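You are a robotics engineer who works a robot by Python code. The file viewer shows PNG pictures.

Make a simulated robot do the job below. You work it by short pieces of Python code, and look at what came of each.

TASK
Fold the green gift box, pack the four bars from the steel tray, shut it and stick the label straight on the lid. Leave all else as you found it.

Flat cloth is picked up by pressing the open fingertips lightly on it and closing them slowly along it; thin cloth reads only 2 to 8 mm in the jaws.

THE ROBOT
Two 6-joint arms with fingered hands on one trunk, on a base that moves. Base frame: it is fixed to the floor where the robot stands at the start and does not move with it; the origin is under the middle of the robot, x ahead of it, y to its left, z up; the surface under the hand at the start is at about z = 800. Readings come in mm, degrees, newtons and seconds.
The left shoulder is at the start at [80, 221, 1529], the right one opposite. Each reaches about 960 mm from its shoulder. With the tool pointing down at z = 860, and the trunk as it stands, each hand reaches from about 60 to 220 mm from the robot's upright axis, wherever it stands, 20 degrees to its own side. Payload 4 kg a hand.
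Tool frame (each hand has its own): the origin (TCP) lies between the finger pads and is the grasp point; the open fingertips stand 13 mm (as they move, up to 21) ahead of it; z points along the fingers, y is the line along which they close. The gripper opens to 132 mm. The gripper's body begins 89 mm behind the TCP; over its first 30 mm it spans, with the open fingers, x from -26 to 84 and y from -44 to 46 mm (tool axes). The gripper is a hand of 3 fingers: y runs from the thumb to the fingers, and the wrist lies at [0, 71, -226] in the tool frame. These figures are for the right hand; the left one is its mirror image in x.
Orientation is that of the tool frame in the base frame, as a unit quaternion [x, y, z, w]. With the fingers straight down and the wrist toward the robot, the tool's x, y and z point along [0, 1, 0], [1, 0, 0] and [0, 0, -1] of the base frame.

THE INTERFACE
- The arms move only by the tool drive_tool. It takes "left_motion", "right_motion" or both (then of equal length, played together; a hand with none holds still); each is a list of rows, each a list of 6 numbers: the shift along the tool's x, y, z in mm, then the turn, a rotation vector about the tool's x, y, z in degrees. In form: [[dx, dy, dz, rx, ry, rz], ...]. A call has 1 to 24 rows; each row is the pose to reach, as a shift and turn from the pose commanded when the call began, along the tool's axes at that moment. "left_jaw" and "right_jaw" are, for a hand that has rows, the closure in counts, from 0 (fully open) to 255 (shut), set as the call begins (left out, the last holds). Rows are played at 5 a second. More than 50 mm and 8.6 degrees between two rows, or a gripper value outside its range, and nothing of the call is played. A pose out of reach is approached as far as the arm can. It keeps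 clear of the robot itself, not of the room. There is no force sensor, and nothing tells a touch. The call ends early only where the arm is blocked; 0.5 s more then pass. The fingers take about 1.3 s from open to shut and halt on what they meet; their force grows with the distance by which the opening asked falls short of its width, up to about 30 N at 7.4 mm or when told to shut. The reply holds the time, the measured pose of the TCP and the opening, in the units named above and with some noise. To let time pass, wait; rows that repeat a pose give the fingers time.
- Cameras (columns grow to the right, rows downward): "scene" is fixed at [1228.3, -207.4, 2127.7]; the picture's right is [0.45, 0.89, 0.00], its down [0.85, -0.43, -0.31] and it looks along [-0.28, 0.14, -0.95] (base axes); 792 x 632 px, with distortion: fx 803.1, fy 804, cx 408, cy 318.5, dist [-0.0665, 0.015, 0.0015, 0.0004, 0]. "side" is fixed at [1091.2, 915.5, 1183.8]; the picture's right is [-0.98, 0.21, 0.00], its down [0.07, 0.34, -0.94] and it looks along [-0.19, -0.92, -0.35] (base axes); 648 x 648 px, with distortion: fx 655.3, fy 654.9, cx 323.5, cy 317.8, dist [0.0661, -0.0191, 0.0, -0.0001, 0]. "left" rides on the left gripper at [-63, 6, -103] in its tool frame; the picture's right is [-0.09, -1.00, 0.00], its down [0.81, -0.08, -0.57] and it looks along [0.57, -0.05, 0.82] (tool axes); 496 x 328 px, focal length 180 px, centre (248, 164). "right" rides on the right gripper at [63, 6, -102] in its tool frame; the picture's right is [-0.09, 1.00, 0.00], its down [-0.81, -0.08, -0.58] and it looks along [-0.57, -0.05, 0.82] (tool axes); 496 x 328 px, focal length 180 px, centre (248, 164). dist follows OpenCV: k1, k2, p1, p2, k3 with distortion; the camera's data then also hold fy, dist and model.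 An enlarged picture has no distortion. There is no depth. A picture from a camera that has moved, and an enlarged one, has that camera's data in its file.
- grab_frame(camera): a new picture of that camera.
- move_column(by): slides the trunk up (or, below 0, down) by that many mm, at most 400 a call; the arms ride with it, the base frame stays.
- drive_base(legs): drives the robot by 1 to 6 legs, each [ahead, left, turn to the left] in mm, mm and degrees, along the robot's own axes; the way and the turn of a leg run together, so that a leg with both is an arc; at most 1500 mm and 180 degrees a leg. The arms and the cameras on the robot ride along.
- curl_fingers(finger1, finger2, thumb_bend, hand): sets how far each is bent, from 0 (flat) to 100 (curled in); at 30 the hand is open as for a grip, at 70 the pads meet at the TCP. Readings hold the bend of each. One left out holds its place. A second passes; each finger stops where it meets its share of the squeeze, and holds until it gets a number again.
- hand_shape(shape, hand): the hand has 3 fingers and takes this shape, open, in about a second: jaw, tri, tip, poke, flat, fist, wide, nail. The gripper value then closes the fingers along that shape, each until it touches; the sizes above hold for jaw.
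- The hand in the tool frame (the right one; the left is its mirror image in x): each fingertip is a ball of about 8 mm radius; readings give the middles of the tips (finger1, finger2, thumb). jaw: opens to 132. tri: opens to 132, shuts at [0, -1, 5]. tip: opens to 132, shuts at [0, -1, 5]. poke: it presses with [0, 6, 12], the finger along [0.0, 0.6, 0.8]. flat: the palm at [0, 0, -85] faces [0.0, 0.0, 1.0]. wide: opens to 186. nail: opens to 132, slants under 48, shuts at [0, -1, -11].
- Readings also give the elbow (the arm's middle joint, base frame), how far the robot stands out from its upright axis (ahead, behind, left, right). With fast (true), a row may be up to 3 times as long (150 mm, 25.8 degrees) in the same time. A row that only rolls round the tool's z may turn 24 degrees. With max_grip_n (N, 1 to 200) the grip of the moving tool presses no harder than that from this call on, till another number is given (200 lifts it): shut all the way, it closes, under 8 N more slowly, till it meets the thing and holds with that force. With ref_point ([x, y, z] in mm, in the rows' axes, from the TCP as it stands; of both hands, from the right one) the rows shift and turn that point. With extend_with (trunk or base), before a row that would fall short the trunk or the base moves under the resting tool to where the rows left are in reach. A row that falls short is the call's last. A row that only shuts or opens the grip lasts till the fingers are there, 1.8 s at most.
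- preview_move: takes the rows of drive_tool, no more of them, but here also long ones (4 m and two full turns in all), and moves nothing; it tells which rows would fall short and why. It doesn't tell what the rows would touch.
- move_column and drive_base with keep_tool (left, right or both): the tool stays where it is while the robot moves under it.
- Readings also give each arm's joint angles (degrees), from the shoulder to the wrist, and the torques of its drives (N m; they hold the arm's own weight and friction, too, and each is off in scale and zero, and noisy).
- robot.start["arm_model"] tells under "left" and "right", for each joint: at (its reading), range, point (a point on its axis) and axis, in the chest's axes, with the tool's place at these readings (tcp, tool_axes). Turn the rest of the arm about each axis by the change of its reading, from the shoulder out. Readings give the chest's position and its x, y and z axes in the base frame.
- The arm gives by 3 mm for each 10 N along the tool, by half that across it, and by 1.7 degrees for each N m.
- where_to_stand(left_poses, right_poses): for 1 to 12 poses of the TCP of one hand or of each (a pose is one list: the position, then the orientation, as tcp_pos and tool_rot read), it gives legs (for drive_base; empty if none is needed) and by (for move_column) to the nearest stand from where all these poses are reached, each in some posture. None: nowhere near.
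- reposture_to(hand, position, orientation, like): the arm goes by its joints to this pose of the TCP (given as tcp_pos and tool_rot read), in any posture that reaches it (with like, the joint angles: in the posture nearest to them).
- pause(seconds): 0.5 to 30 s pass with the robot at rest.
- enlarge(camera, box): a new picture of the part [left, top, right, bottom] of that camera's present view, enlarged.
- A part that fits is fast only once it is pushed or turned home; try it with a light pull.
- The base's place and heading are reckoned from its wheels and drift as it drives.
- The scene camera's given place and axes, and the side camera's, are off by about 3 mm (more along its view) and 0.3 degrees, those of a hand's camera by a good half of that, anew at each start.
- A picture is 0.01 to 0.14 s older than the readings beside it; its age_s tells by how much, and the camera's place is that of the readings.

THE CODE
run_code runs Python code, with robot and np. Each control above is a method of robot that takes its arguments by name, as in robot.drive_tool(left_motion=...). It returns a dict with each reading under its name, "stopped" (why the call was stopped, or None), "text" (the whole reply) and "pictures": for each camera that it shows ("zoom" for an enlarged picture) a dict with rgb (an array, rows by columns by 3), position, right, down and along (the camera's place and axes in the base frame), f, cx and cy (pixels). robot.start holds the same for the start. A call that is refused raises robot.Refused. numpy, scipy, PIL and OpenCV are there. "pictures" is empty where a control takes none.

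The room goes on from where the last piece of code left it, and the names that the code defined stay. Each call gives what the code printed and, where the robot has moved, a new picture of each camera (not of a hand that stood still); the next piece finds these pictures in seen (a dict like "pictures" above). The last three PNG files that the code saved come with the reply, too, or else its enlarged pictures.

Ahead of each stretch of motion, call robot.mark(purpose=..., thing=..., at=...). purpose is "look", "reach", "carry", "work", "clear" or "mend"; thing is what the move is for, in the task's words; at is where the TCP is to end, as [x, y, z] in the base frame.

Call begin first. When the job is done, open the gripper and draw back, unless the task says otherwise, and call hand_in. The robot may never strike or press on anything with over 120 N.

Request:
begin()

```text
The code runs in /workdir/runs/start0.
clock: 0.0
left_tcp_pos: [657.9, 261.4, 990.0]
left_tool_rot: [0.707, 0.707, -0.002, -0.002]
left_width: 132.0
left_shape: jaw
left_bend: [30.0, 30.0, 30.0]
left_fingertips: [[-12.4, 74.6, 5.4], [11.7, 74.0, 4.5], [-0.3, -75.7, 3.9]]
left_joint angles: [3.6, 64.0, 0.0, 0.6, -2.3, -104.7, -3.3]
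left_joint torques: [-0.44, 15.34, -4.54, 3.23, 0.08, -0.5, -0.19]
left_elbow: [432.9, 241.3, 1400.0]
right_tcp_pos: [650.1, -208.5, 971.1]
right_tool_rot: [0.707, 0.707, 0.0, -0.002]
right_width: 132.0
right_shape: jaw
right_bend: [30.0, 30.0, 30.0]
right_fingertips: [[11.9, 74.1, 5.4], [-11.4, 73.8, 4.7], [0.3, -74.3, 4.3]]
right_joint angles: [-1.1, 50.2, 0.0, 26.0, 0.8, -116.1, 1.1]
right_joint torques: [0.57, 31.03, 1.76, 3.51, -0.04, -0.69, 0.05]
right_elbow: [390.5, -213.5, 1316.4]
trunk travel left (down, up): [-782.0, 58.0]
robot x, y, heading: [0.0, -0.0, -0.0]
stands out: [787.0, 290.0, 302.0, 294.0]
chest position: [6.4, -0.1, 1530.4]
chest axes: [[1.0, 0.0, -0.0041], [0.0, 1.0, -0.0002], [0.0041, 0.0002, 1.0]]
at 0 s; pictures: scene, right, left, side
```

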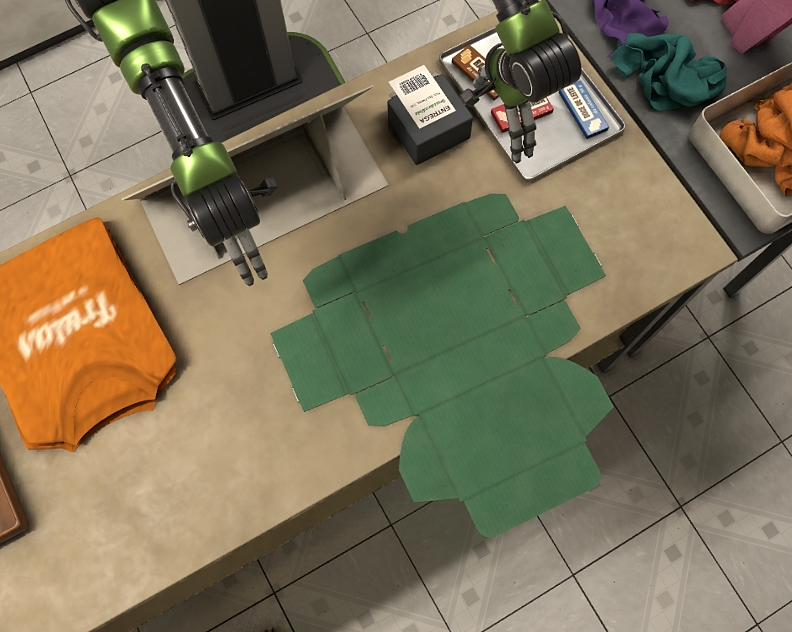

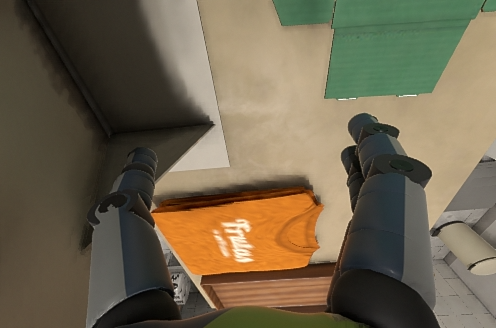

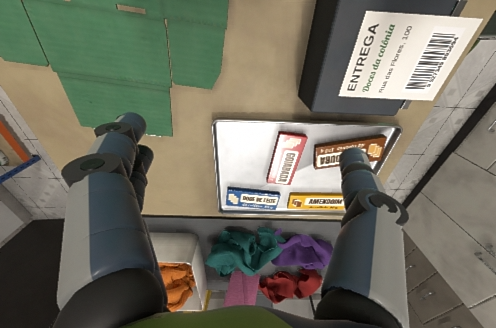

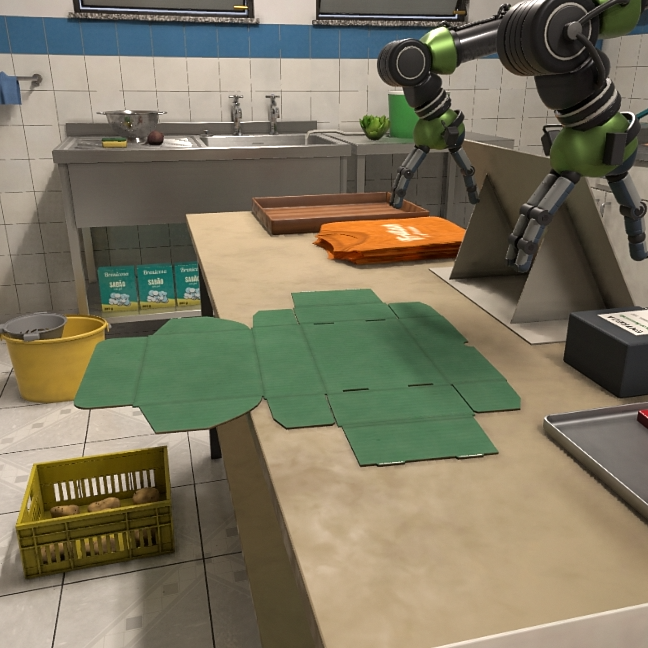

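```python
import numpy as np, cv2, json
from PIL import Image
print(robot.start.keys())
print(robot.start['arm_model'])
for k,v in robot.start['pictures'].items():
    print(k,{a:(b if a!='rgb' else b.shape) for a,b in v.items()})
def save(p,name): Image.fromarray(np.asarray(p['rgb']).astype(np.uint8)).save(name)
r=robot.enlarge(camera='scene',box=[250,170,640,550])
z=r['pictures']['zoom']; print({a:(b if a!='rgb' else b.shape) for a,b in z.items()})
save(z,'a.png')
r=robot.enlarge(camera='scene',box=[370,10,640,200]); save(r['pictures']['zoom'],'b.png')
r=robot.enlarge(camera='side',box=[60,260,540,500]); save(r['pictures']['zoom'],'c.png')
```

```text
dict_keys(['stopped', 'text', 'clock', 'left_tcp_pos', 'left_tool_rot', 'left_width', 'left_shape', 'left_bend', 'left_fingertips', 'left_joint angles', 'left_joint torques', 'left_elbow', 'right_tcp_pos', 'right_tool_rot', 'right_width', 'right_shape', 'right_bend', 'right_fingertips', 'right_joint angles', 'right_joint torques', 'right_elbow', 'trunk travel left (down, up)', 'robot x, y, heading', 'stands out', 'chest position', 'chest axes', 'pictures', 'arm_model'])
{'left': {'at': [3.55, 64.04, 0.0, 0.62, -2.35, -104.68, -3.32], 'range': [[-107.0, 107.0], [-66.0, 124.0], [0.0, 0.0], [2.0, 147.0], [-164.0, 164.0], [-115.0, 115.0], [-172.0, 172.0]], 'point': [[73.3, 220.6, 104.1], [73.7, 220.6, 0.5], [174.9, 226.9, -48.3], [427.3, 242.5, -128.1], [510.2, 247.6, -208.9], [720.4, 260.7, -307.5], [675.5, 260.7, -361.3]], 'axis': [[-0.0041, -0.0002, 1.0], [0.0619, -0.9981, 0.0001], [0.0, 0.0, 0.0], [0.0619, -0.9981, 0.0001], [-0.9038, -0.056, 0.4243], [0.0445, -0.9983, -0.037], [0.6408, 0.0002, 0.7677]], 'slides': [False, False, False, False, False, False, False], 'tcp': [650.3, 260.6, -533.3], 'tool_axes': [[-0.0001, 1.0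, -0.0001], [1.0, 0.0001, 0.0026], [0.0026, -0.0001, -1.0]]}, 'right': {'at': [-1.06, 50.23, 0.0, 26.0, 0.76, -116.08, 1.15], 'range': [[-107.0, 107.0], [-66.0, 124.0], [0.0, 0.0], [2.0, 147.0], [-164.0, 164.0], [-115.0, 115.0], [-172.0, 172.0]], 'point': [[73.3, -221.1, 104.0], [73.7, -221.1, 0.4], [160.5, -219.5, -71.2], [387.0, -215.2, -209.0], [484.5, -213.4, -271.5], [710.6, -209.2, -325.9], [666.0, -209.2, -379.9]], 'axis': [[0.0041, 0.0002, -1.0], [0.0185, -0.9998, -0.0001], [0.0, 0.0, 0.0], [0.0185, -0.9998, -0.0001], [0.9721, 0.0181, -0.234], [0.0154, -0.9998, -0.013], [-0.6377, 0.0001, -0.7703]], 'slides': [False, False, False, False, False, False, False], 'tcp': [641.4, -209.2, -552.0], 'tool_axes': [[0.0, 1.0, 0.0002], [1.0, 0.0, 0.0066], [0.0066, 0.0002, -1.0]]}}
scene {'position': array([1228.3, -207.4, 2127.7]), 'right': array([0.4529, 0.8916, 0.    ]), 'down': array([ 0.8466, -0.43  , -0.3136]), 'along': array([-0.2796,  0.142 , -0.9495]), 'f': 803.1, 'cx': 408.0, 'cy': 318.5, 'fy': 804.0, 'dist': array([-0.0665,  0.015 ,  0.0015,  0.0004,  0.    ]), 'model': 'radial', 'age_s': 0.084, 'rgb': (632, 792, 3)}
right {'position': array([ 654.6, -146.5, 1072.8]), 'right': array([ 0.9959, -0.0911, -0.0017]), 'down': array([-0.0735, -0.8146,  0.5753]), 'along': array([-0.0538, -0.5728, -0.8179]), 'f': 180.5, 'cx': 248.0, 'cy': 164.0, 'age_s': 0.043, 'rgb': (328, 496, 3)}
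left {'position': array([ 665.3,  197.8, 1092.7]), 'right': array([-0.9959, -0.0903,  0.0061]), 'down': array([-0.0703,  0.8146,  0.5758]), 'along': array([-0.057 ,  0.573 , -0.8176]), 'f': 180.5, 'cx': 248.0, 'cy': 164.0, 'age_s': 0.033, 'rgb': (328, 496, 3)}
side {'position': array([1091.2,  915.5, 1183.8]), 'right': array([-0.9782,  0.2076,  0.    ]), 'down': array([ 0.0724,  0.341 , -0.9373]), 'along': array([-0.1946, -0.9169, -0.3485]), 'f': 655.3, 'cx': 323.5, 'cy': 317.8, 'fy': 654.9, 'dist': array([ 0.0661, -0.0191,  0.    , -0.0001,  0.    ]), 'model': 'radial', 'age_s': 0.054, 'rgb': (648, 648, 3)}
{'position': array([1228.3, -207.4, 2127.7]), 'right': array([0.4529, 0.8916, 0.    ]), 'down': array([ 0.8466, -0.43  , -0.3136]), 'along': array([-0.2796,  0.142 , -0.9495]), 'f': 1325.9, 'cx': 333.9, 'cy': 247.0, 'age_s': 0.084, 'rgb': (632, 792, 3)}
at 0 s; pictures: a.png, b.png, c.png
```

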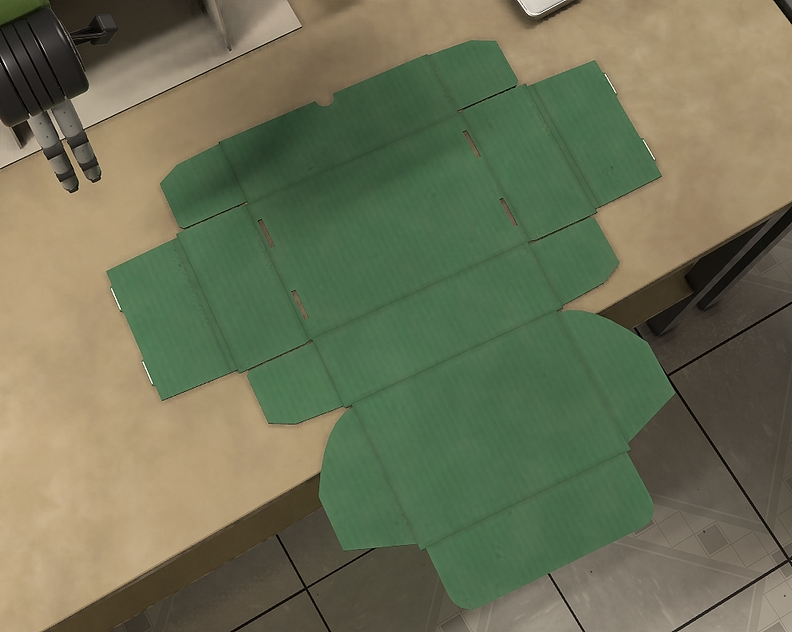

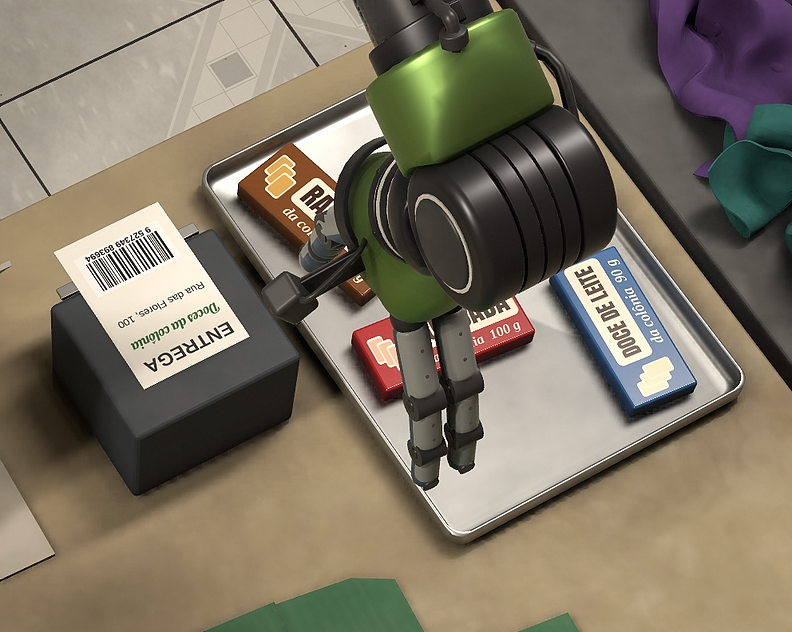

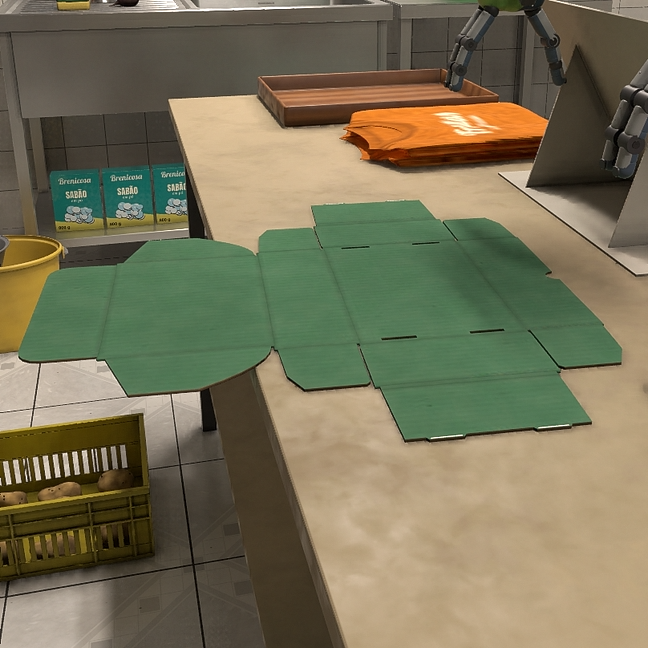

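```python
from scipy.spatial.transform import Rotation as Rot
def cam_R(p): return np.array([p['right'],p['down'],p['along']],float)
def proj(p,P):
    P=np.atleast_2d(np.asarray(P,float)); c=(P-np.asarray(p['position']))@cam_R(p).T
    x=c[:,0]/c[:,2]; y=c[:,1]/c[:,2]
    if 'dist' in p and p['dist'] is not None:
        k1,k2,p1,p2,k3=p['dist']; r2=x*x+y*y; rad=1+k1*r2+k2*r2**2+k3*r2**3
        x,y=x*rad+2*p1*x*y+p2*(r2+2*x*x), y*rad+p1*(r2+2*y*y)+2*p2*x*y
    return np.stack([p['f']*x+p['cx'],p.get('fy',p['f'])*y+p['cy']],1)
def ray(p,uv):
    u,v=uv
    if 'dist' in p and p['dist'] is not None:
        K=np.array([[p['f'],0,p['cx']],[0,p.get('fy',p['f']),p['cy']],[0,0,1]])
        x,y=cv2.undistortPoints(np.array([[[u,v]]],float),K,np.array(p['dist'],float))[0,0]
    else: x=(u-p['cx'])/p['f']; y=(v-p['cy'])/p['f']
    d=cam_R(p).T@np.array([x,y,1.]); return np.asarray(p['position'],float),d/np.linalg.norm(d)
def onz(p,uv,z):
    o,d=ray(p,uv); return o+d*(z-o[2])/d[2]
def tri(*obs):
    A=np.zeros((3,3));b=np.zeros(3)
    rs=[ray(p,uv) for p,uv in obs]
    for o,d in rs:
        M=np.eye(3)-np.outer(d,d);A+=M;b+=M@o
    X=np.linalg.solve(A,b)
    return X,[round(float(np.linalg.norm(np.cross(X-o,d))),1) for o,d in rs]
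def ortho(p,x0,x1,y0,y1,z,s=2.0,grid=50):
    # picture: up = +x, left = +y
    H=int((x1-x0)*s);W=int((y1-y0)*s)
    jj,ii=np.meshgrid(np.arange(W),np.arange(H))
    P=np.stack([x1-ii.ravel()/s,y1-jj.ravel()/s,np.full(H*W,z)],1)
    uv=proj(p,P).astype(np.float32)
    im=cv2.remap(np.asarray(p['rgb']).astype(np.uint8),uv[:,0].reshape(H,W),uv[:,1].reshape(H,W),cv2.INTER_CUBIC)
    if grid:
        for x in range(int(np.ceil(x0/grid)*grid),int(x1)+1,grid):
            i=int(round((x1-x)*s)); cv2.line(im,(0,i),(12,i),(255,255,0),1); cv2.putText(im,str(x),(14,i+4),0,0.4,(255,255,0),1)
        for y in range(int(np.ceil(y0/grid)*grid),int(y1)+1,grid):
            j=int(round((y1-y)*s)); cv2.line(im,(j,0),(j,12),(255,255,0),1); cv2.putText(im,str(y),(j-12,24),0,0.4,(255,255,0),1)
        for x in range(int(np.ceil(x0/grid)*grid),int(x1)+1,grid):
            for y in range(int(np.ceil(y0/grid)*grid),int(y1)+1,grid):
                cv2.circle(im,(int(round((y1-y)*s)),int(round((x1-x)*s))),1,(255,255,0),-1)
    return im
def sv(im,name): Image.fromarray(im).save(name)
def zoom(cam,box): return robot.enlarge(camera=cam,box=box)['pictures']['zoom']
S0=robot.start['pictures']
zs=zoom('scene',[250,170,640,550]); zd=zoom('side',[60,260,540,500])
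# corners seen in both
pairs={'left inner far':((661,176),(404,442)),'left inner near':((596,60),(592,423)),'right inner far':((163,400),(311,205)),'right inner near':((107,271),(420,200)),
'lid dust left tip':((675,393),(128,396)),'lid left corner':((629,451),(97,358))}
for k,(a,b) in pairs.items(): print(k,tri((zs,a),(zd,b)))
sv(ortho(S0['scene'],400,1250,-600,600,801,1.0),'a.png')
sv(ortho(zs,650,1220,-330,330,802,1.8),'b.png')
```

```text
left inner far (array([927.29742043, 341.63441596, 795.9129028 ]), [3.4, 3.4])
left inner near (array([775.13423636, 348.84858106, 797.15691901]), [1.6, 1.6])
right inner far (array([ 906.72408869, -237.84273625,  801.56516759]), [1.7, 1.7])
right inner near (array([ 753.77965438, -233.01928358,  799.81890223]), [0.6, 0.6])
lid dust left tip (array([1137.73574921,  230.61135752,  798.45137512]), [3.8, 3.8])
lid left corner (array([1167.18487867,  158.00488189,  799.85122608]), [3.5, 3.5])
at 0 s; pictures: a.png, b.png
```

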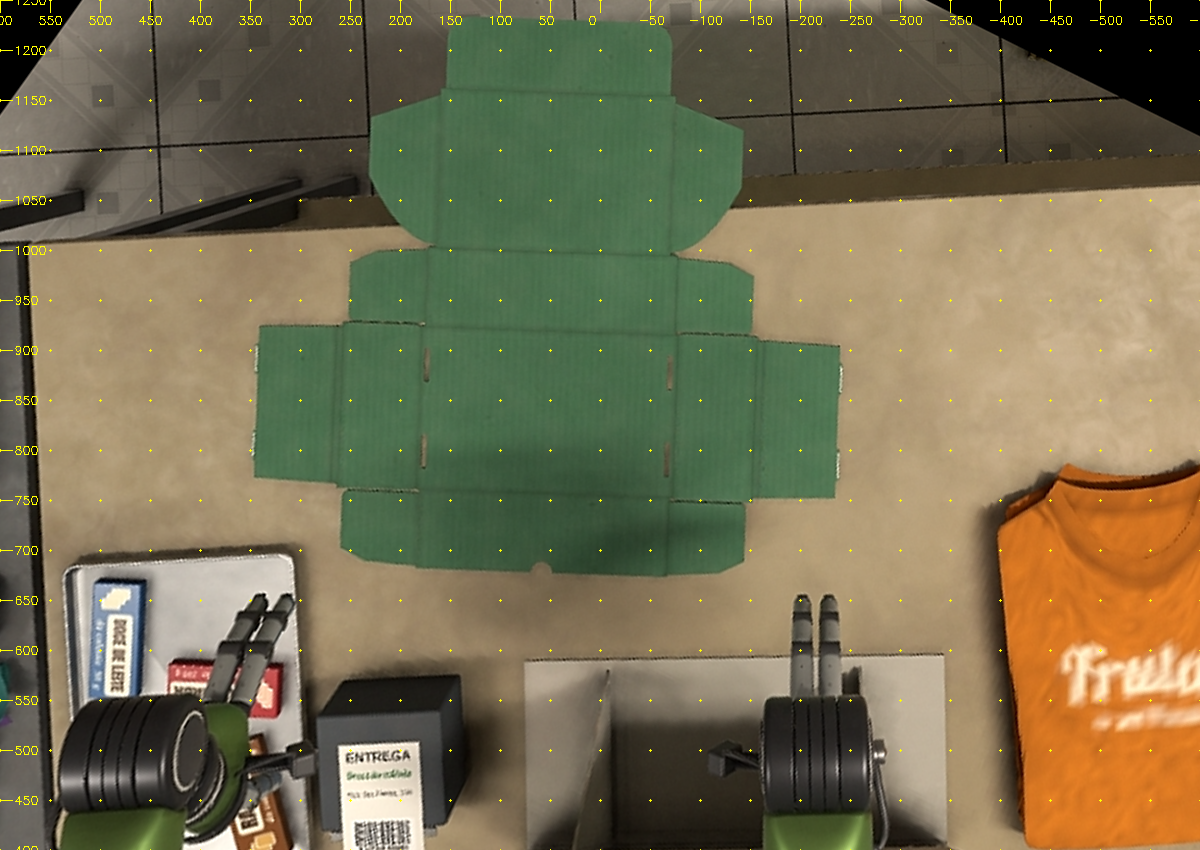

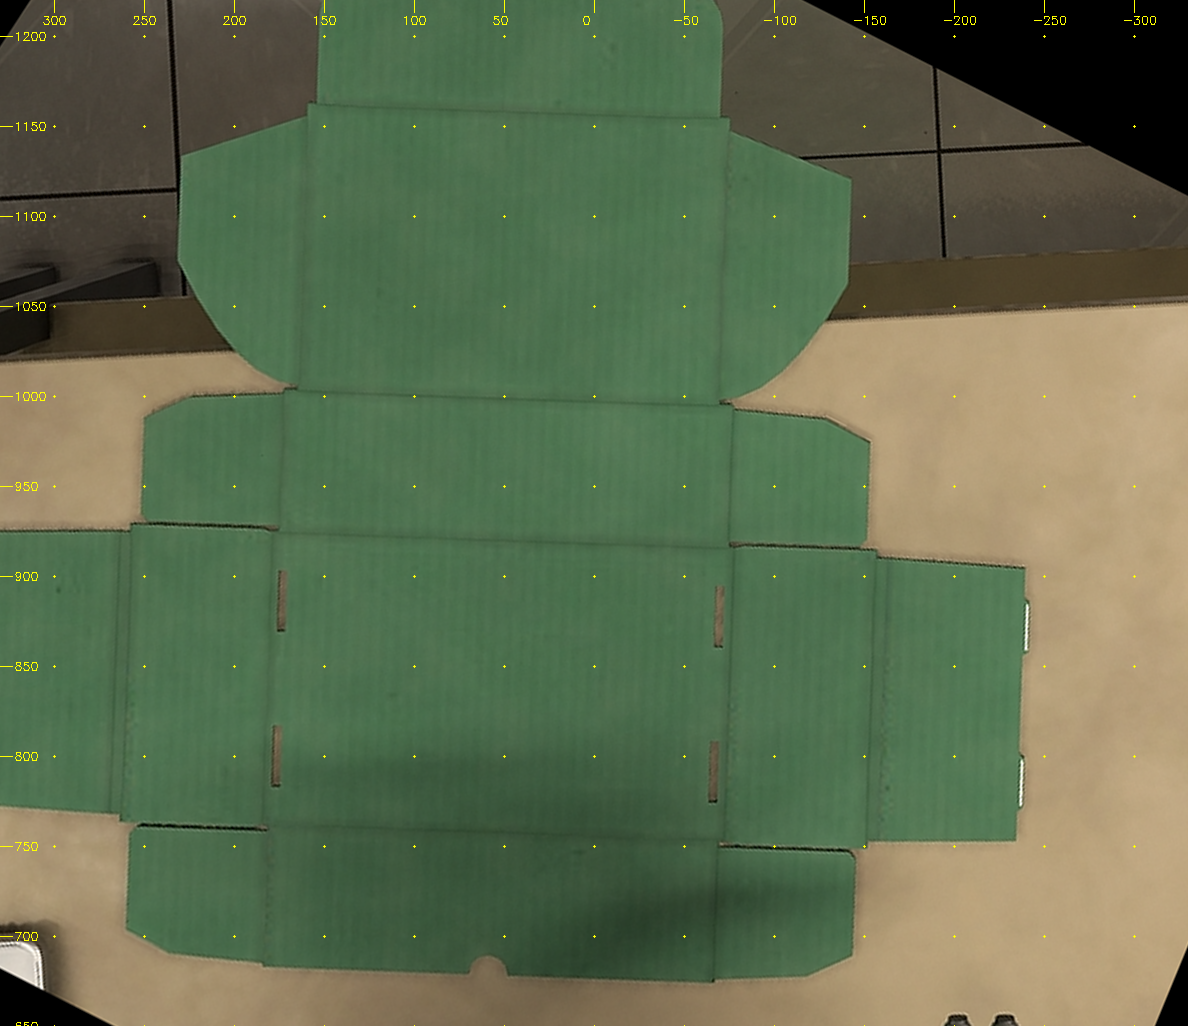

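```python
z1=zoom('side',[330,370,530,480]); save(z1,'a.png')
z2=zoom('side',[420,130,648,440]); save(z2,'b.png')
z3=zoom('scene',[110,70,400,300]); save(z3,'c.png')
```

```text
at 0 s; pictures: a.png, b.png, c.png
```

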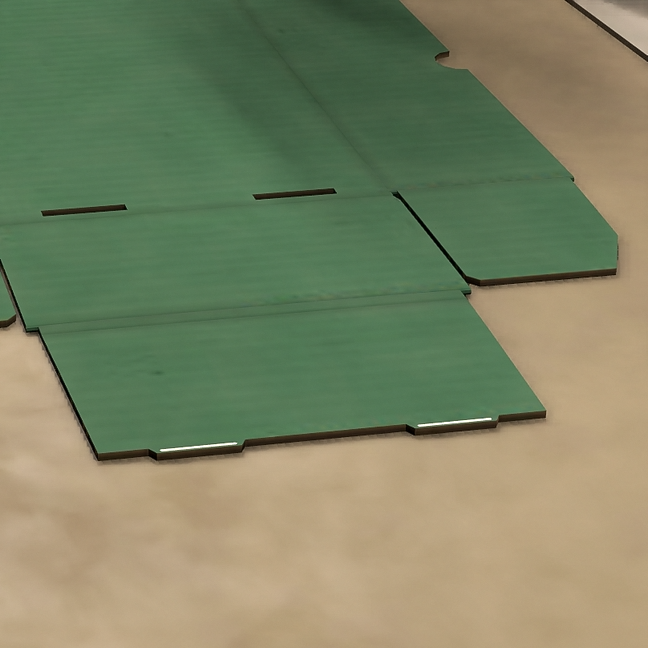

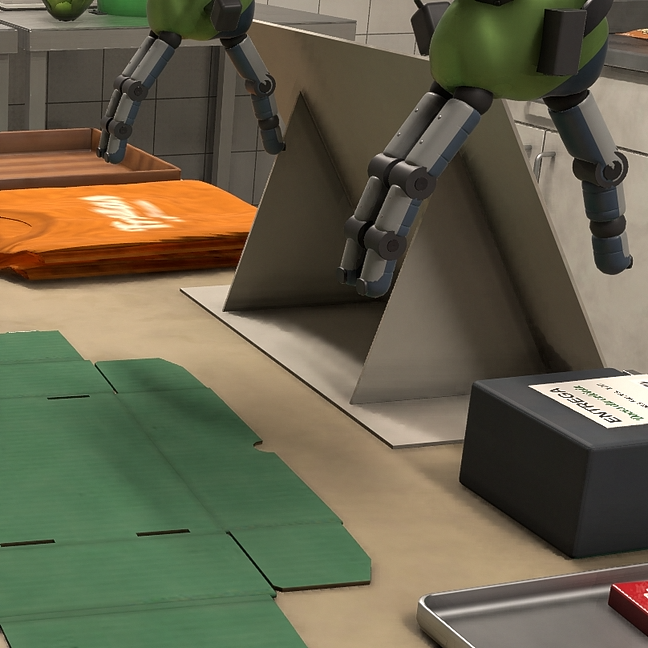

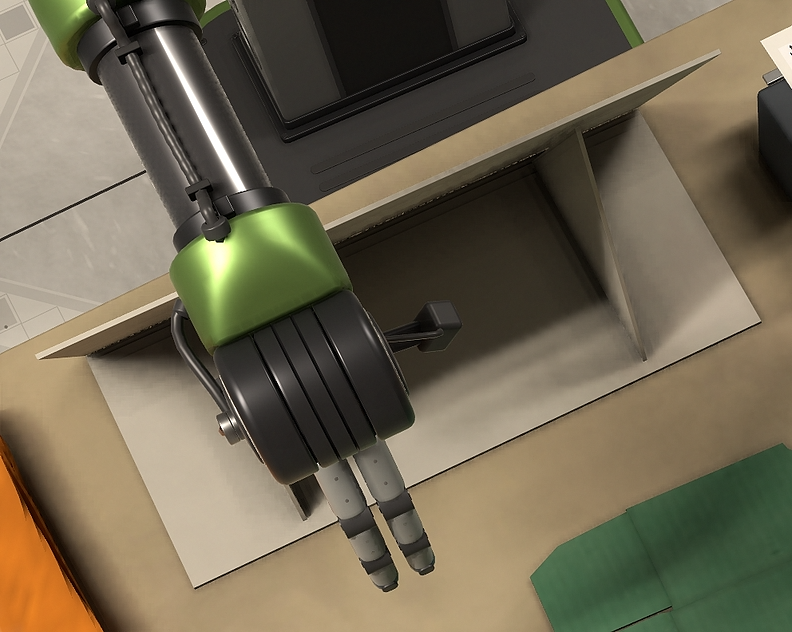

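```python
z4=zoom('left',[200,100,420,230]); save(z4,'a.png')
z5=zoom('left',[290,0,496,130]); save(z5,'b.png')
z6=zoom('right',[260,0,496,130]); save(z6,'c.png')
```

```text
at 0 s; pictures: a.png, b.png, c.png
```

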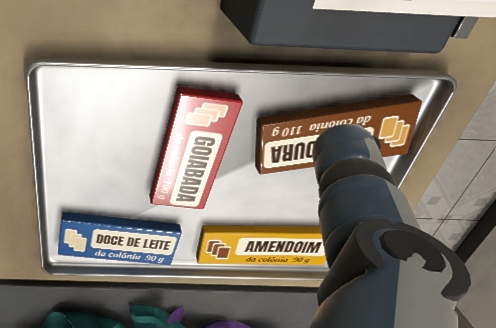

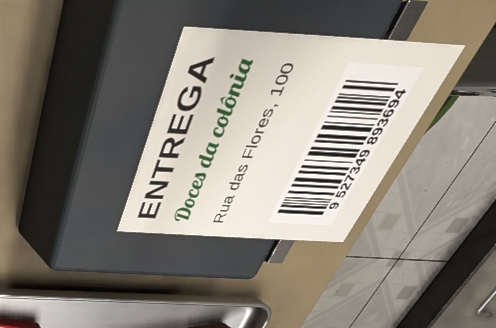

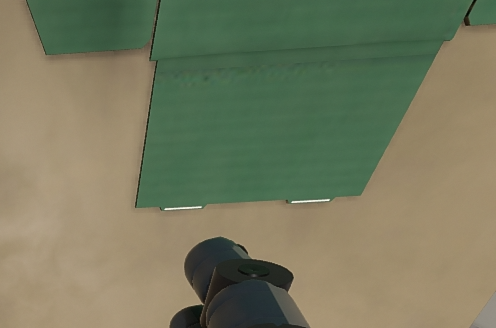

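```python
z1=zoom('side',[490,200,570,280]); save(z1,'a.png')
z2=zoom('side',[588,210,648,270]); save(z2,'b.png')
z3=zoom('side',[360,25,545,215]); save(z3,'c.png')
```

```text
at 0 s; pictures: a.png, b.png, c.png
```

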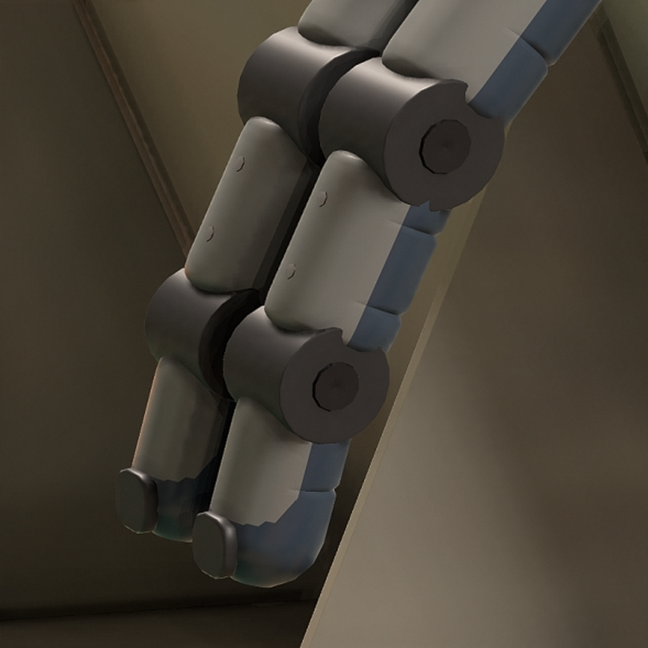

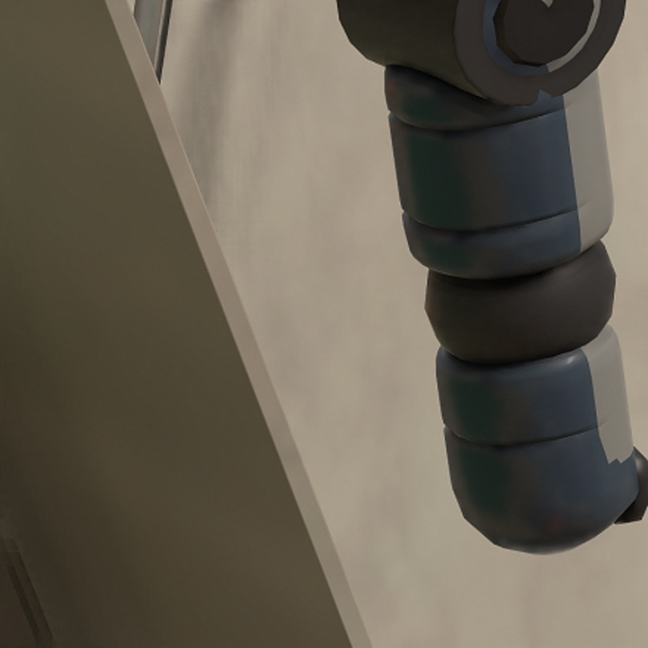

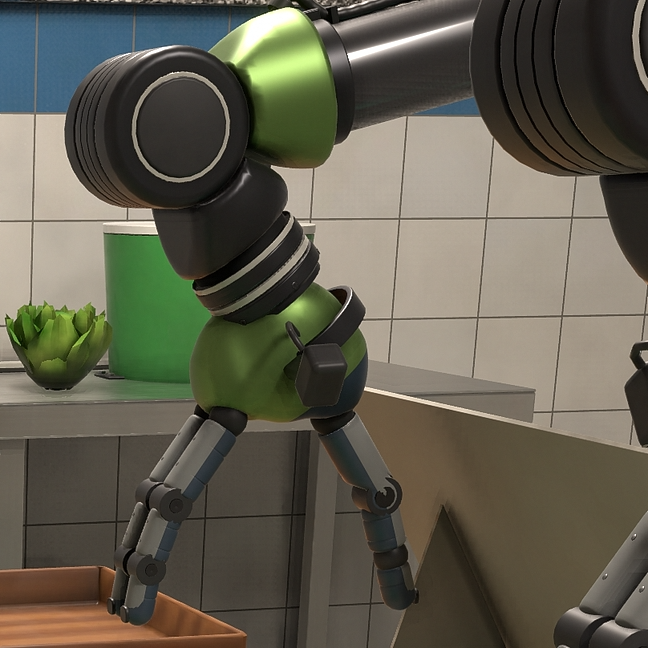

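```python
zA=zoom('scene',[110,70,400,300]); zB=zoom('side',[420,130,648,440]); zC=zoom('scene',[370,10,640,200])
print('stand plate near-left corner',tri((zA,(761,322)),(zB,(393,447))))
print('stand plate right corner',tri((zA,(195,588)),(zB,(180,290))))
print('gusset foot',tri((zA,(644,360)),(zB,(351,403))))
print('disp top corner',tri((zC,(136,438)),(zB,(471,383))))
print('disp bottom corner',tri((zC,(136,494)),(zB,(460,478))))
print('label corner',tri((zC,(139,390)),(zB,(528,386))))
print('label corner2',tri((zC,(250,336)),(zB,(607,428))))
for z in (1000,1040,1080,1120): print(z,onz(zA,(720,52),z),onz(zA,(37,357),z), proj(S0['side'],[onz(zA,(720,52),z),onz(zA,(37,357),z)]))
sv(ortho(S0['scene'],100,1100,-700,700,800,0.85),'a.png')
save(zoom('scene',[130,0,420,150]),'b.png')
save(zoom('side',[150,330,400,648]),'c.png')
```

```text
stand plate near-left corner (array([590.01787093,  76.55514753, 797.6102041 ]), [0.8, 0.8])
stand plate right corner (array([ 596.28714981, -343.1128523 ,  797.74243151]), [1.0, 1.0])
gusset foot (array([580.58959927,  -7.8778131 , 799.6191074 ]), [0.7, 0.7])
disp top corner (array([576.11608537, 141.18246434, 869.4502375 ]), [1.4, 1.4])
disp bottom corner (array([575.79239933, 142.11331071, 800.15787522]), [0.7, 0.7])
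label corner (array([546.38030195, 158.38655334, 870.70240301]), [0.2, 0.2])
label corner2 (array([544.27740685, 237.23457512, 871.7301218 ]), [0.4, 0.4])
1000 [ 510.98986779   93.11793511 1000.        ] [ 516.62550613 -350.67111642 1000.        ] [[606.38456882 210.81568865]
 [471.09754306 169.35106353]]
1040 [ 536.43316413   82.45843577 1040.        ] [ 541.86890398 -345.58922881 1040.        ] [[589.60199232 181.52783117]
 [461.94013443 149.57791278]]
1080 [ 561.87646048   71.79893643 1080.        ] [ 567.11230183 -340.5073412  1080.        ] [[572.56919784 151.6196183 ]
 [452.45644668 129.03655909]]
1120 [ 587.31975682   61.13943709 1120.        ] [ 592.35569968 -335.42545359 1120.        ] [[555.26478206 121.0426249 ]
 [442.62411841 107.6731008 ]]
at 0 s; pictures: a.png, b.png, c.png
```

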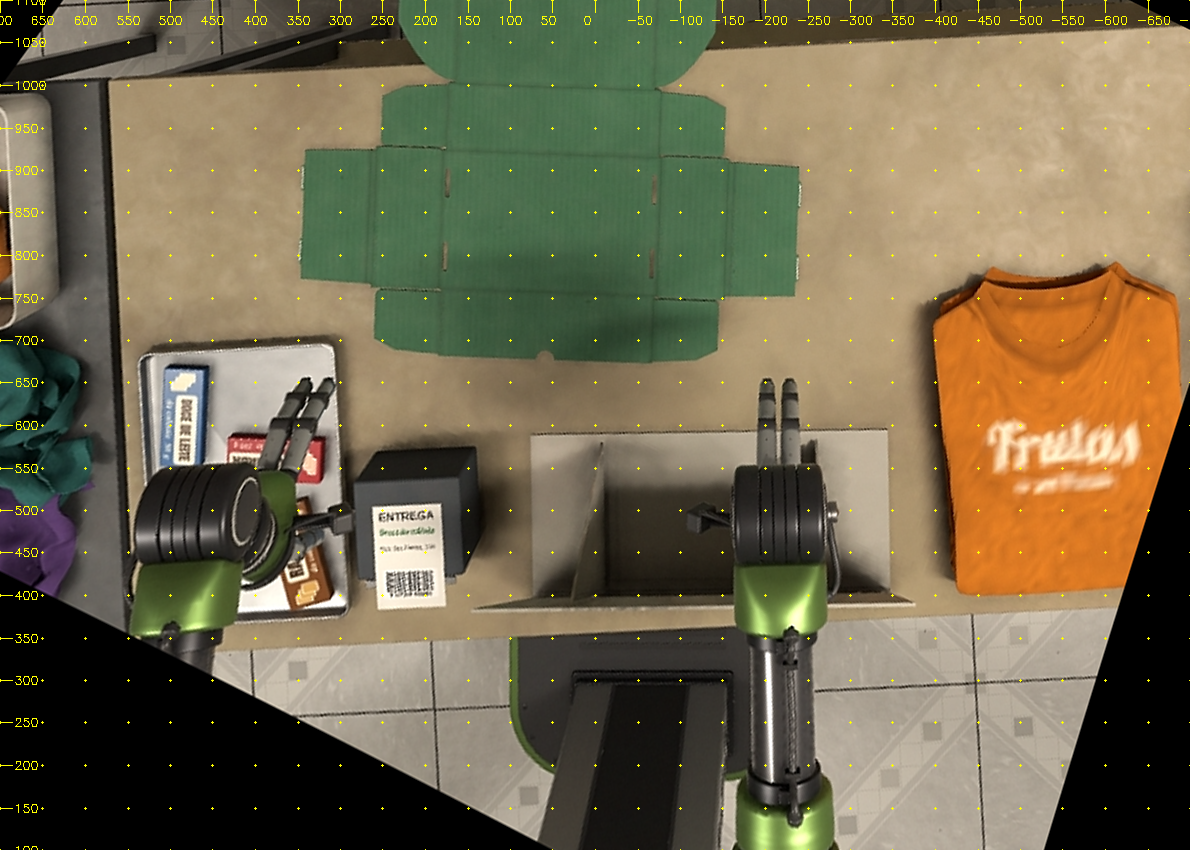

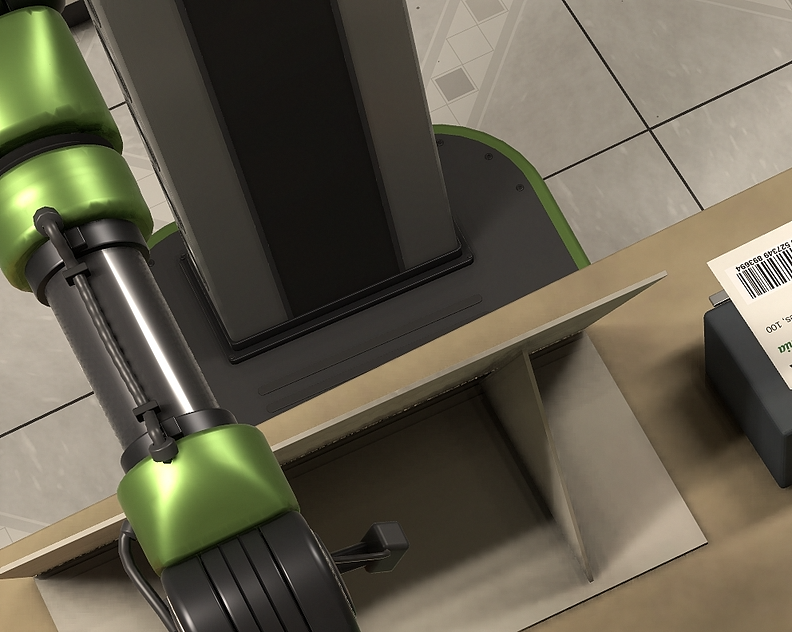

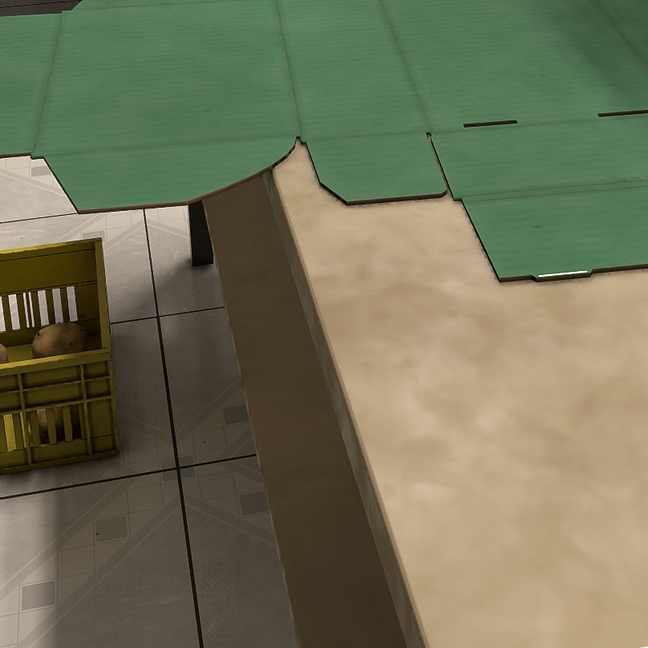

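```python
from scipy.optimize import least_squares
np.set_printoptions(precision=1,suppress=True,linewidth=160)
AM=robot.start['arm_model']
def fk_chest(h,q):
    m=AM[h]; Rr=np.eye(3); t=np.zeros(3); pts=[]; Rs=[]
    for i in range(7):
        p=np.array(m['point'][i]); a=np.array(m['axis'][i]); pts.append(Rr@p+t)
        if np.linalg.norm(a)>0.5:
            Ri=Rot.from_rotvec(a/np.linalg.norm(a)*np.radians(q[i]-m['at'][i])).as_matrix()
            t=Rr@(p-Ri@p)+t; Rr=Rr@Ri
        Rs.append(Rr)
    T=np.array(m['tool_axes']).T; u,_,vt=np.linalg.svd(T); T=u@vt
    return Rr@np.array(m['tcp'])+t, Rr@T, np.array(pts), Rs
def chest_of(st): return np.array(st['chest position']),np.array(st['chest axes']).T
def fk(h,q,ch):
    p,Rm,pts,Rs=fk_chest(h,q); c,A=ch
    return A@p+c, A@Rm, pts@A.T+c
ST=robot.start
for h in ('left','right'):
    p,Rm,pts=fk(h,ST[h+'_joint angles'],chest_of(ST)); print(h,p,ST[h+'_tcp_pos'],pts,sep='\n'); print(np.round(Rm,3))
# stand top
zS=zoom('side',[440,120,600,220]); save(zS,'a.png')
im=np.asarray(S0['scene']['rgb']).copy(); im2=np.asarray(S0['side']['rgb']).copy()
for h in ('left','right'):
    p,Rm,pts=fk(h,ST[h+'_joint angles'],chest_of(ST))
    for I,c in ((im,S0['scene']),(im2,S0['side'])):
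        uv=proj(c,np.vstack([pts,p]))
        for a,b in zip(uv[:-1],uv[1:]): cv2.line(I,tuple(int(x) for x in a),tuple(int(x) for x in b),(255,0,0),1); cv2.circle(I,tuple(int(x) for x in b),3,(255,255,0),-1)
sv(im,'b.png'); sv(im2,'c.png')
```

```text
left
[653.9 260.7 993.9]
[657.9, 261.4, 990.0]
[[  80.1  220.5 1634.2]
 [  80.1  220.5 1530.6]
 [ 181.1  226.9 1481.3]
 [ 433.1  242.7 1400.3]
 [ 515.5  247.8 1319. ]
 [ 725.2  261.1 1219.3]
 [ 680.   261.  1165.8]]
[[-0.  1. -0.]
 [ 1.  0. -0.]
 [-0. -0. -1.]]
right
[ 645.2 -208.8  975.5]
[650.1, -208.5, 971.1]
[[  80.1 -221.2 1634.1]
 [  80.1 -221.2 1530.5]
 [ 166.6 -219.6 1458.5]
 [ 392.4 -215.1 1319.7]
 [ 489.6 -213.3 1256.7]
 [ 715.5 -208.9 1201.3]
 [ 670.6 -208.9 1147.5]]
[[-0.  1.  0.]
 [ 1.  0.  0.]
 [ 0.  0. -1.]]
at 0 s; pictures: a.png, b.png, c.png
```

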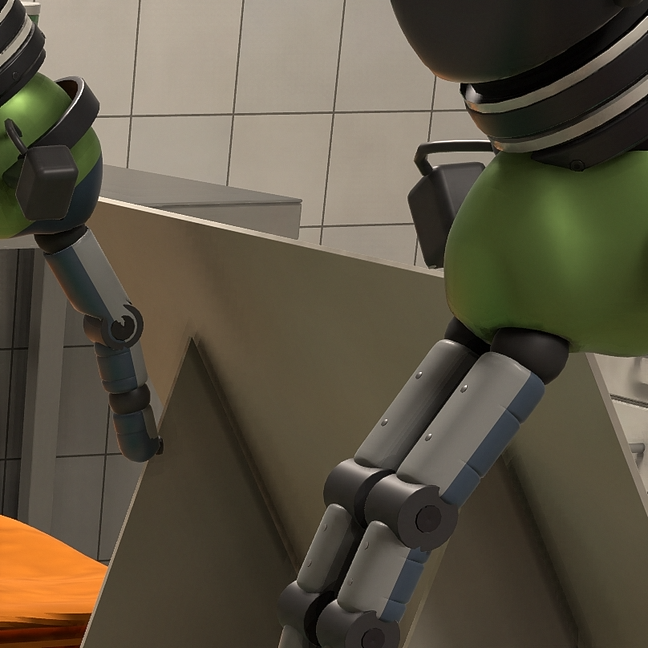

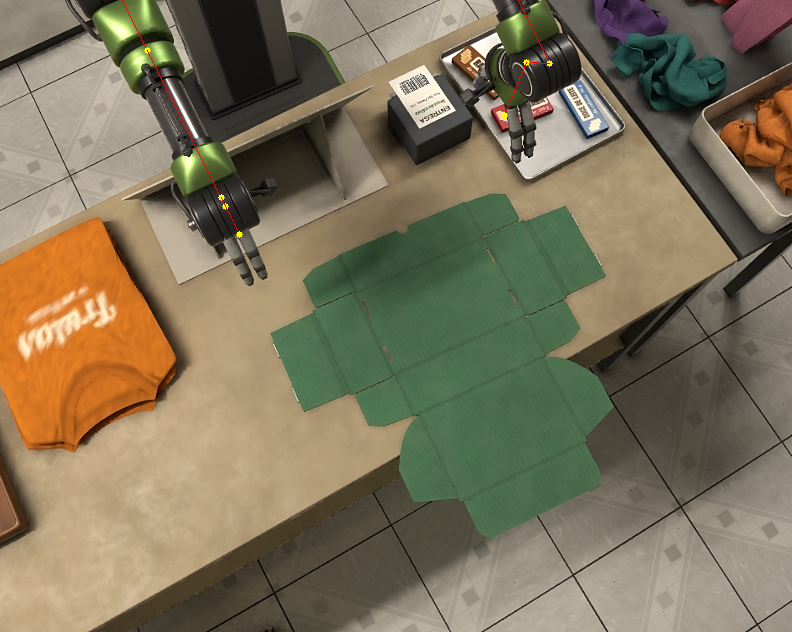

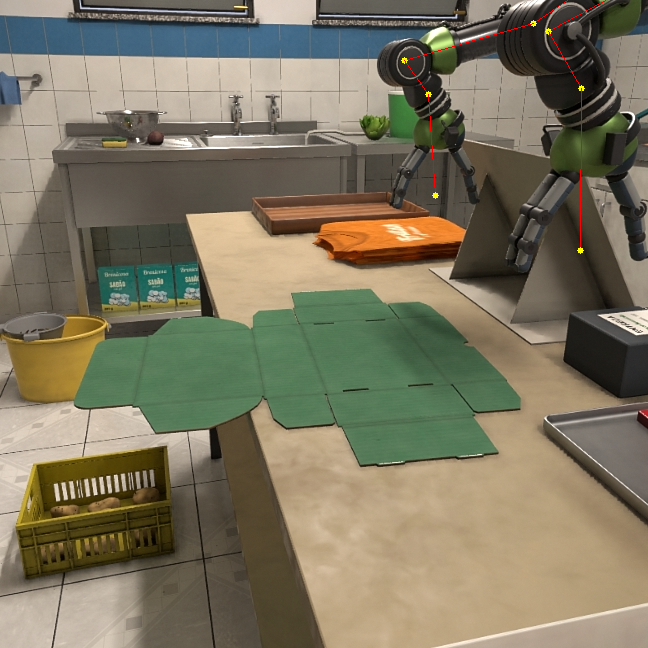

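```python
# stand top from both cameras
o,d1=ray(zS,(100,201)); _,d2=ray(zS,(443,272)); n=np.cross(d1,d2)
for uv in ((720,52),(37,357)):
    oo,d=ray(zA,uv); t=np.dot(o-oo,n)/np.dot(d,n); print('stand top',oo+t*d)
zL=zoom('left',[300,0,496,328]); save(zL,'a.png')
zM=zoom('scene',[430,0,792,400]); save(zM,'b.png')
sv(ortho(S0['left'],-700,700,-100,1500,0,0.6,100),'c.png')
```

```text
stand top [ 552.5   75.7 1065.3]
stand top [ 555.5 -342.8 1061.7]
at 0 s; pictures: a.png, b.png, c.png
```

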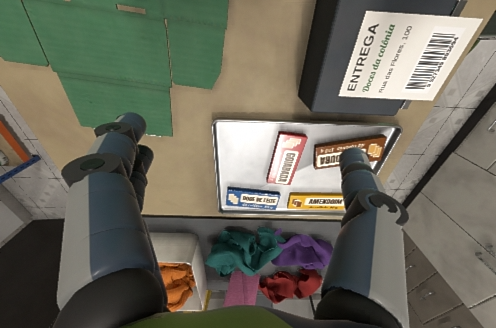

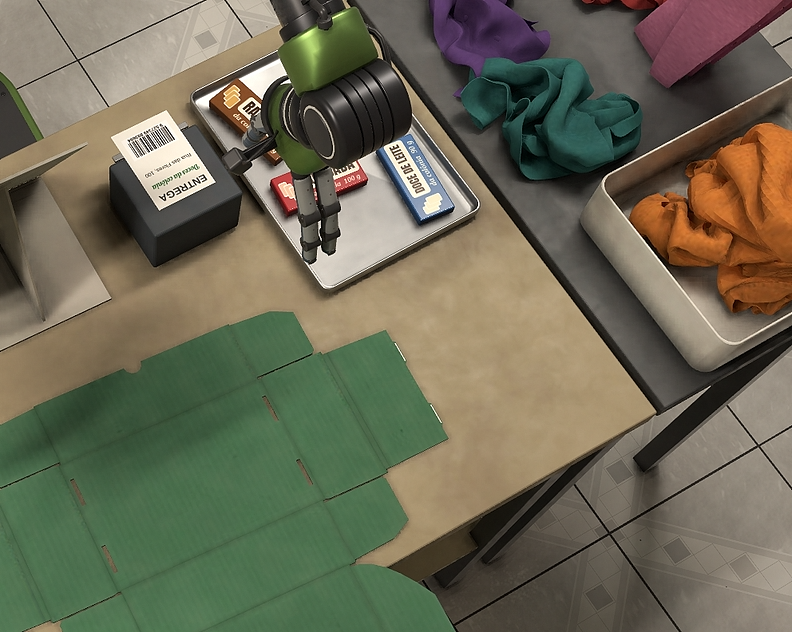

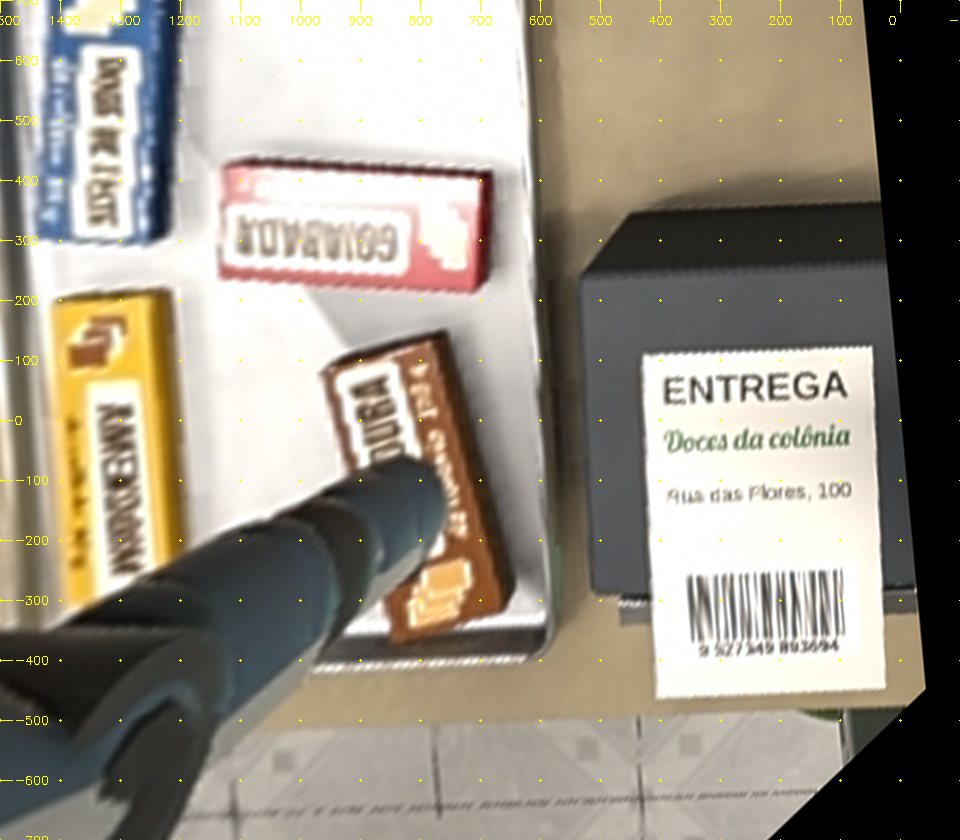

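```python
def ony(p,uv,y):
    o,d=ray(p,uv); return o+d*(y-o[1])/d[1]
def pose(st,h): return np.array(st[h+'_tcp_pos'],float),Rot.from_quat(st[h+'_tool_rot']).as_matrix()
zH=zoom('side',[360,25,545,215])
p,Rm=pose(ST,'right')
for k,uv,yy in (('f base',(224,420),12),('f j2',(172,505),23),('f j3',(149,570),22),('f tip',(138,606),12),('t base',(333,420),0),('t j2',(383,494),11),('t j3',(389,558),0),('t tip',(398,593),0),('body +y',(191,365),0),('body -y',(368,365),0),('ring',(355,295),0),('wrist',(178,126),45)):
    print(k,Rm.T@(ony(zH,uv,p[1]+yy)-p))
print('leg foot',onz(zM,(438,584),0),onz(zM,(449,585),0),'grey leg',onz(zM,(487,561),0),onz(zM,(641,468),0))
for z in (150,200,250): print('shelf',z,onz(zM,(478,545),z),onz(zM,(425,577),z))
print('table corner',onz(zM,(655,413),799), onz(zM,(278,33),799),onz(zM,(100,110),799))
# blank
BC=np.array([838.5,53.]); BA=np.radians(-2.1)
def ortho_box(p,C,A,u0,u1,v0,v1,z,s=3.0,grid=20):
    H=int((u1-u0)*s);W=int((v1-v0)*s)
    jj,ii=np.meshgrid(np.arange(W),np.arange(H)); u=u1-ii.ravel()/s; v=v1-jj.ravel()/s
    P=np.stack([C[0]+u*np.cos(A)-v*np.sin(A),C[1]+u*np.sin(A)+v*np.cos(A),np.full(H*W,z)],1)
    uv=proj(p,P).astype(np.float32)
    im=cv2.remap(np.asarray(p['rgb']).astype(np.uint8),uv[:,0].reshape(H,W),uv[:,1].reshape(H,W),cv2.INTER_CUBIC)
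    for x in range(int(np.ceil(u0/grid)*grid),int(u1)+1,grid):
        i=int(round((u1-x)*s)); cv2.putText(im,str(x),(2,i+4),0,0.4,(255,255,0),1)
        for y in range(int(np.ceil(v0/grid)*grid),int(v1)+1,grid):
            cv2.circle(im,(int(round((v1-y)*s)),i),1,(255,255,0),-1)
    for y in range(int(np.ceil(v0/grid)*grid),int(v1)+1,grid):
        cv2.putText(im,str(y),(int(round((v1-y)*s))-12,12),0,0.35,(255,255,0),1)
    return im
sv(ortho_box(zs,BC,BA,-180,180,-305,305,802,2.0),'a.png')
sv(ortho_box(zoom('scene',[440,185,620,330]),BC,BA,-100,100,90,310,802,5.0,10),'b.png')
sv(ortho_box(zs,BC,BA,140,420,-220,220,802,2.5),'c.png')
```

```text
f base [ 12.3  28.4 -88.9]
f j2 [ 23.1  57.9 -49.1]
f j3 [ 22.   68.4 -16.7]
f tip [12.  70.3  3.4]
t base [  0.2 -35.3 -86.2]
t j2 [ 11.1 -61.  -49.2]
t j3 [  0.  -72.  -14.1]
t tip [ -0.  -78.6   4.7]
body +y [   0.3   42.9 -115.1]
body -y [   0.3  -52.5 -113.2]
ring [   0.4  -42.8 -147.7]
wrist [  45.6   70.3 -226.9]
leg foot [970.5 511.9   0. ] [980.9 528.3   0. ] grey leg [973.8 611.6   0. ] [951.1 955.4   0. ]
shelf 150 [961.5 555.1 150. ] [968.8 448.3 150. ]
shelf 200 [968.2 535.9 200. ] [975.4 431.7 200. ]
shelf 250 [975.  516.6 250. ] [981.9 415.1 250. ]
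table corner [1006.1  571.4  799. ] [345.2 438.7 799. ] [346.  182.2 799. ]
at 0 s; pictures: a.png, b.png, c.png
```

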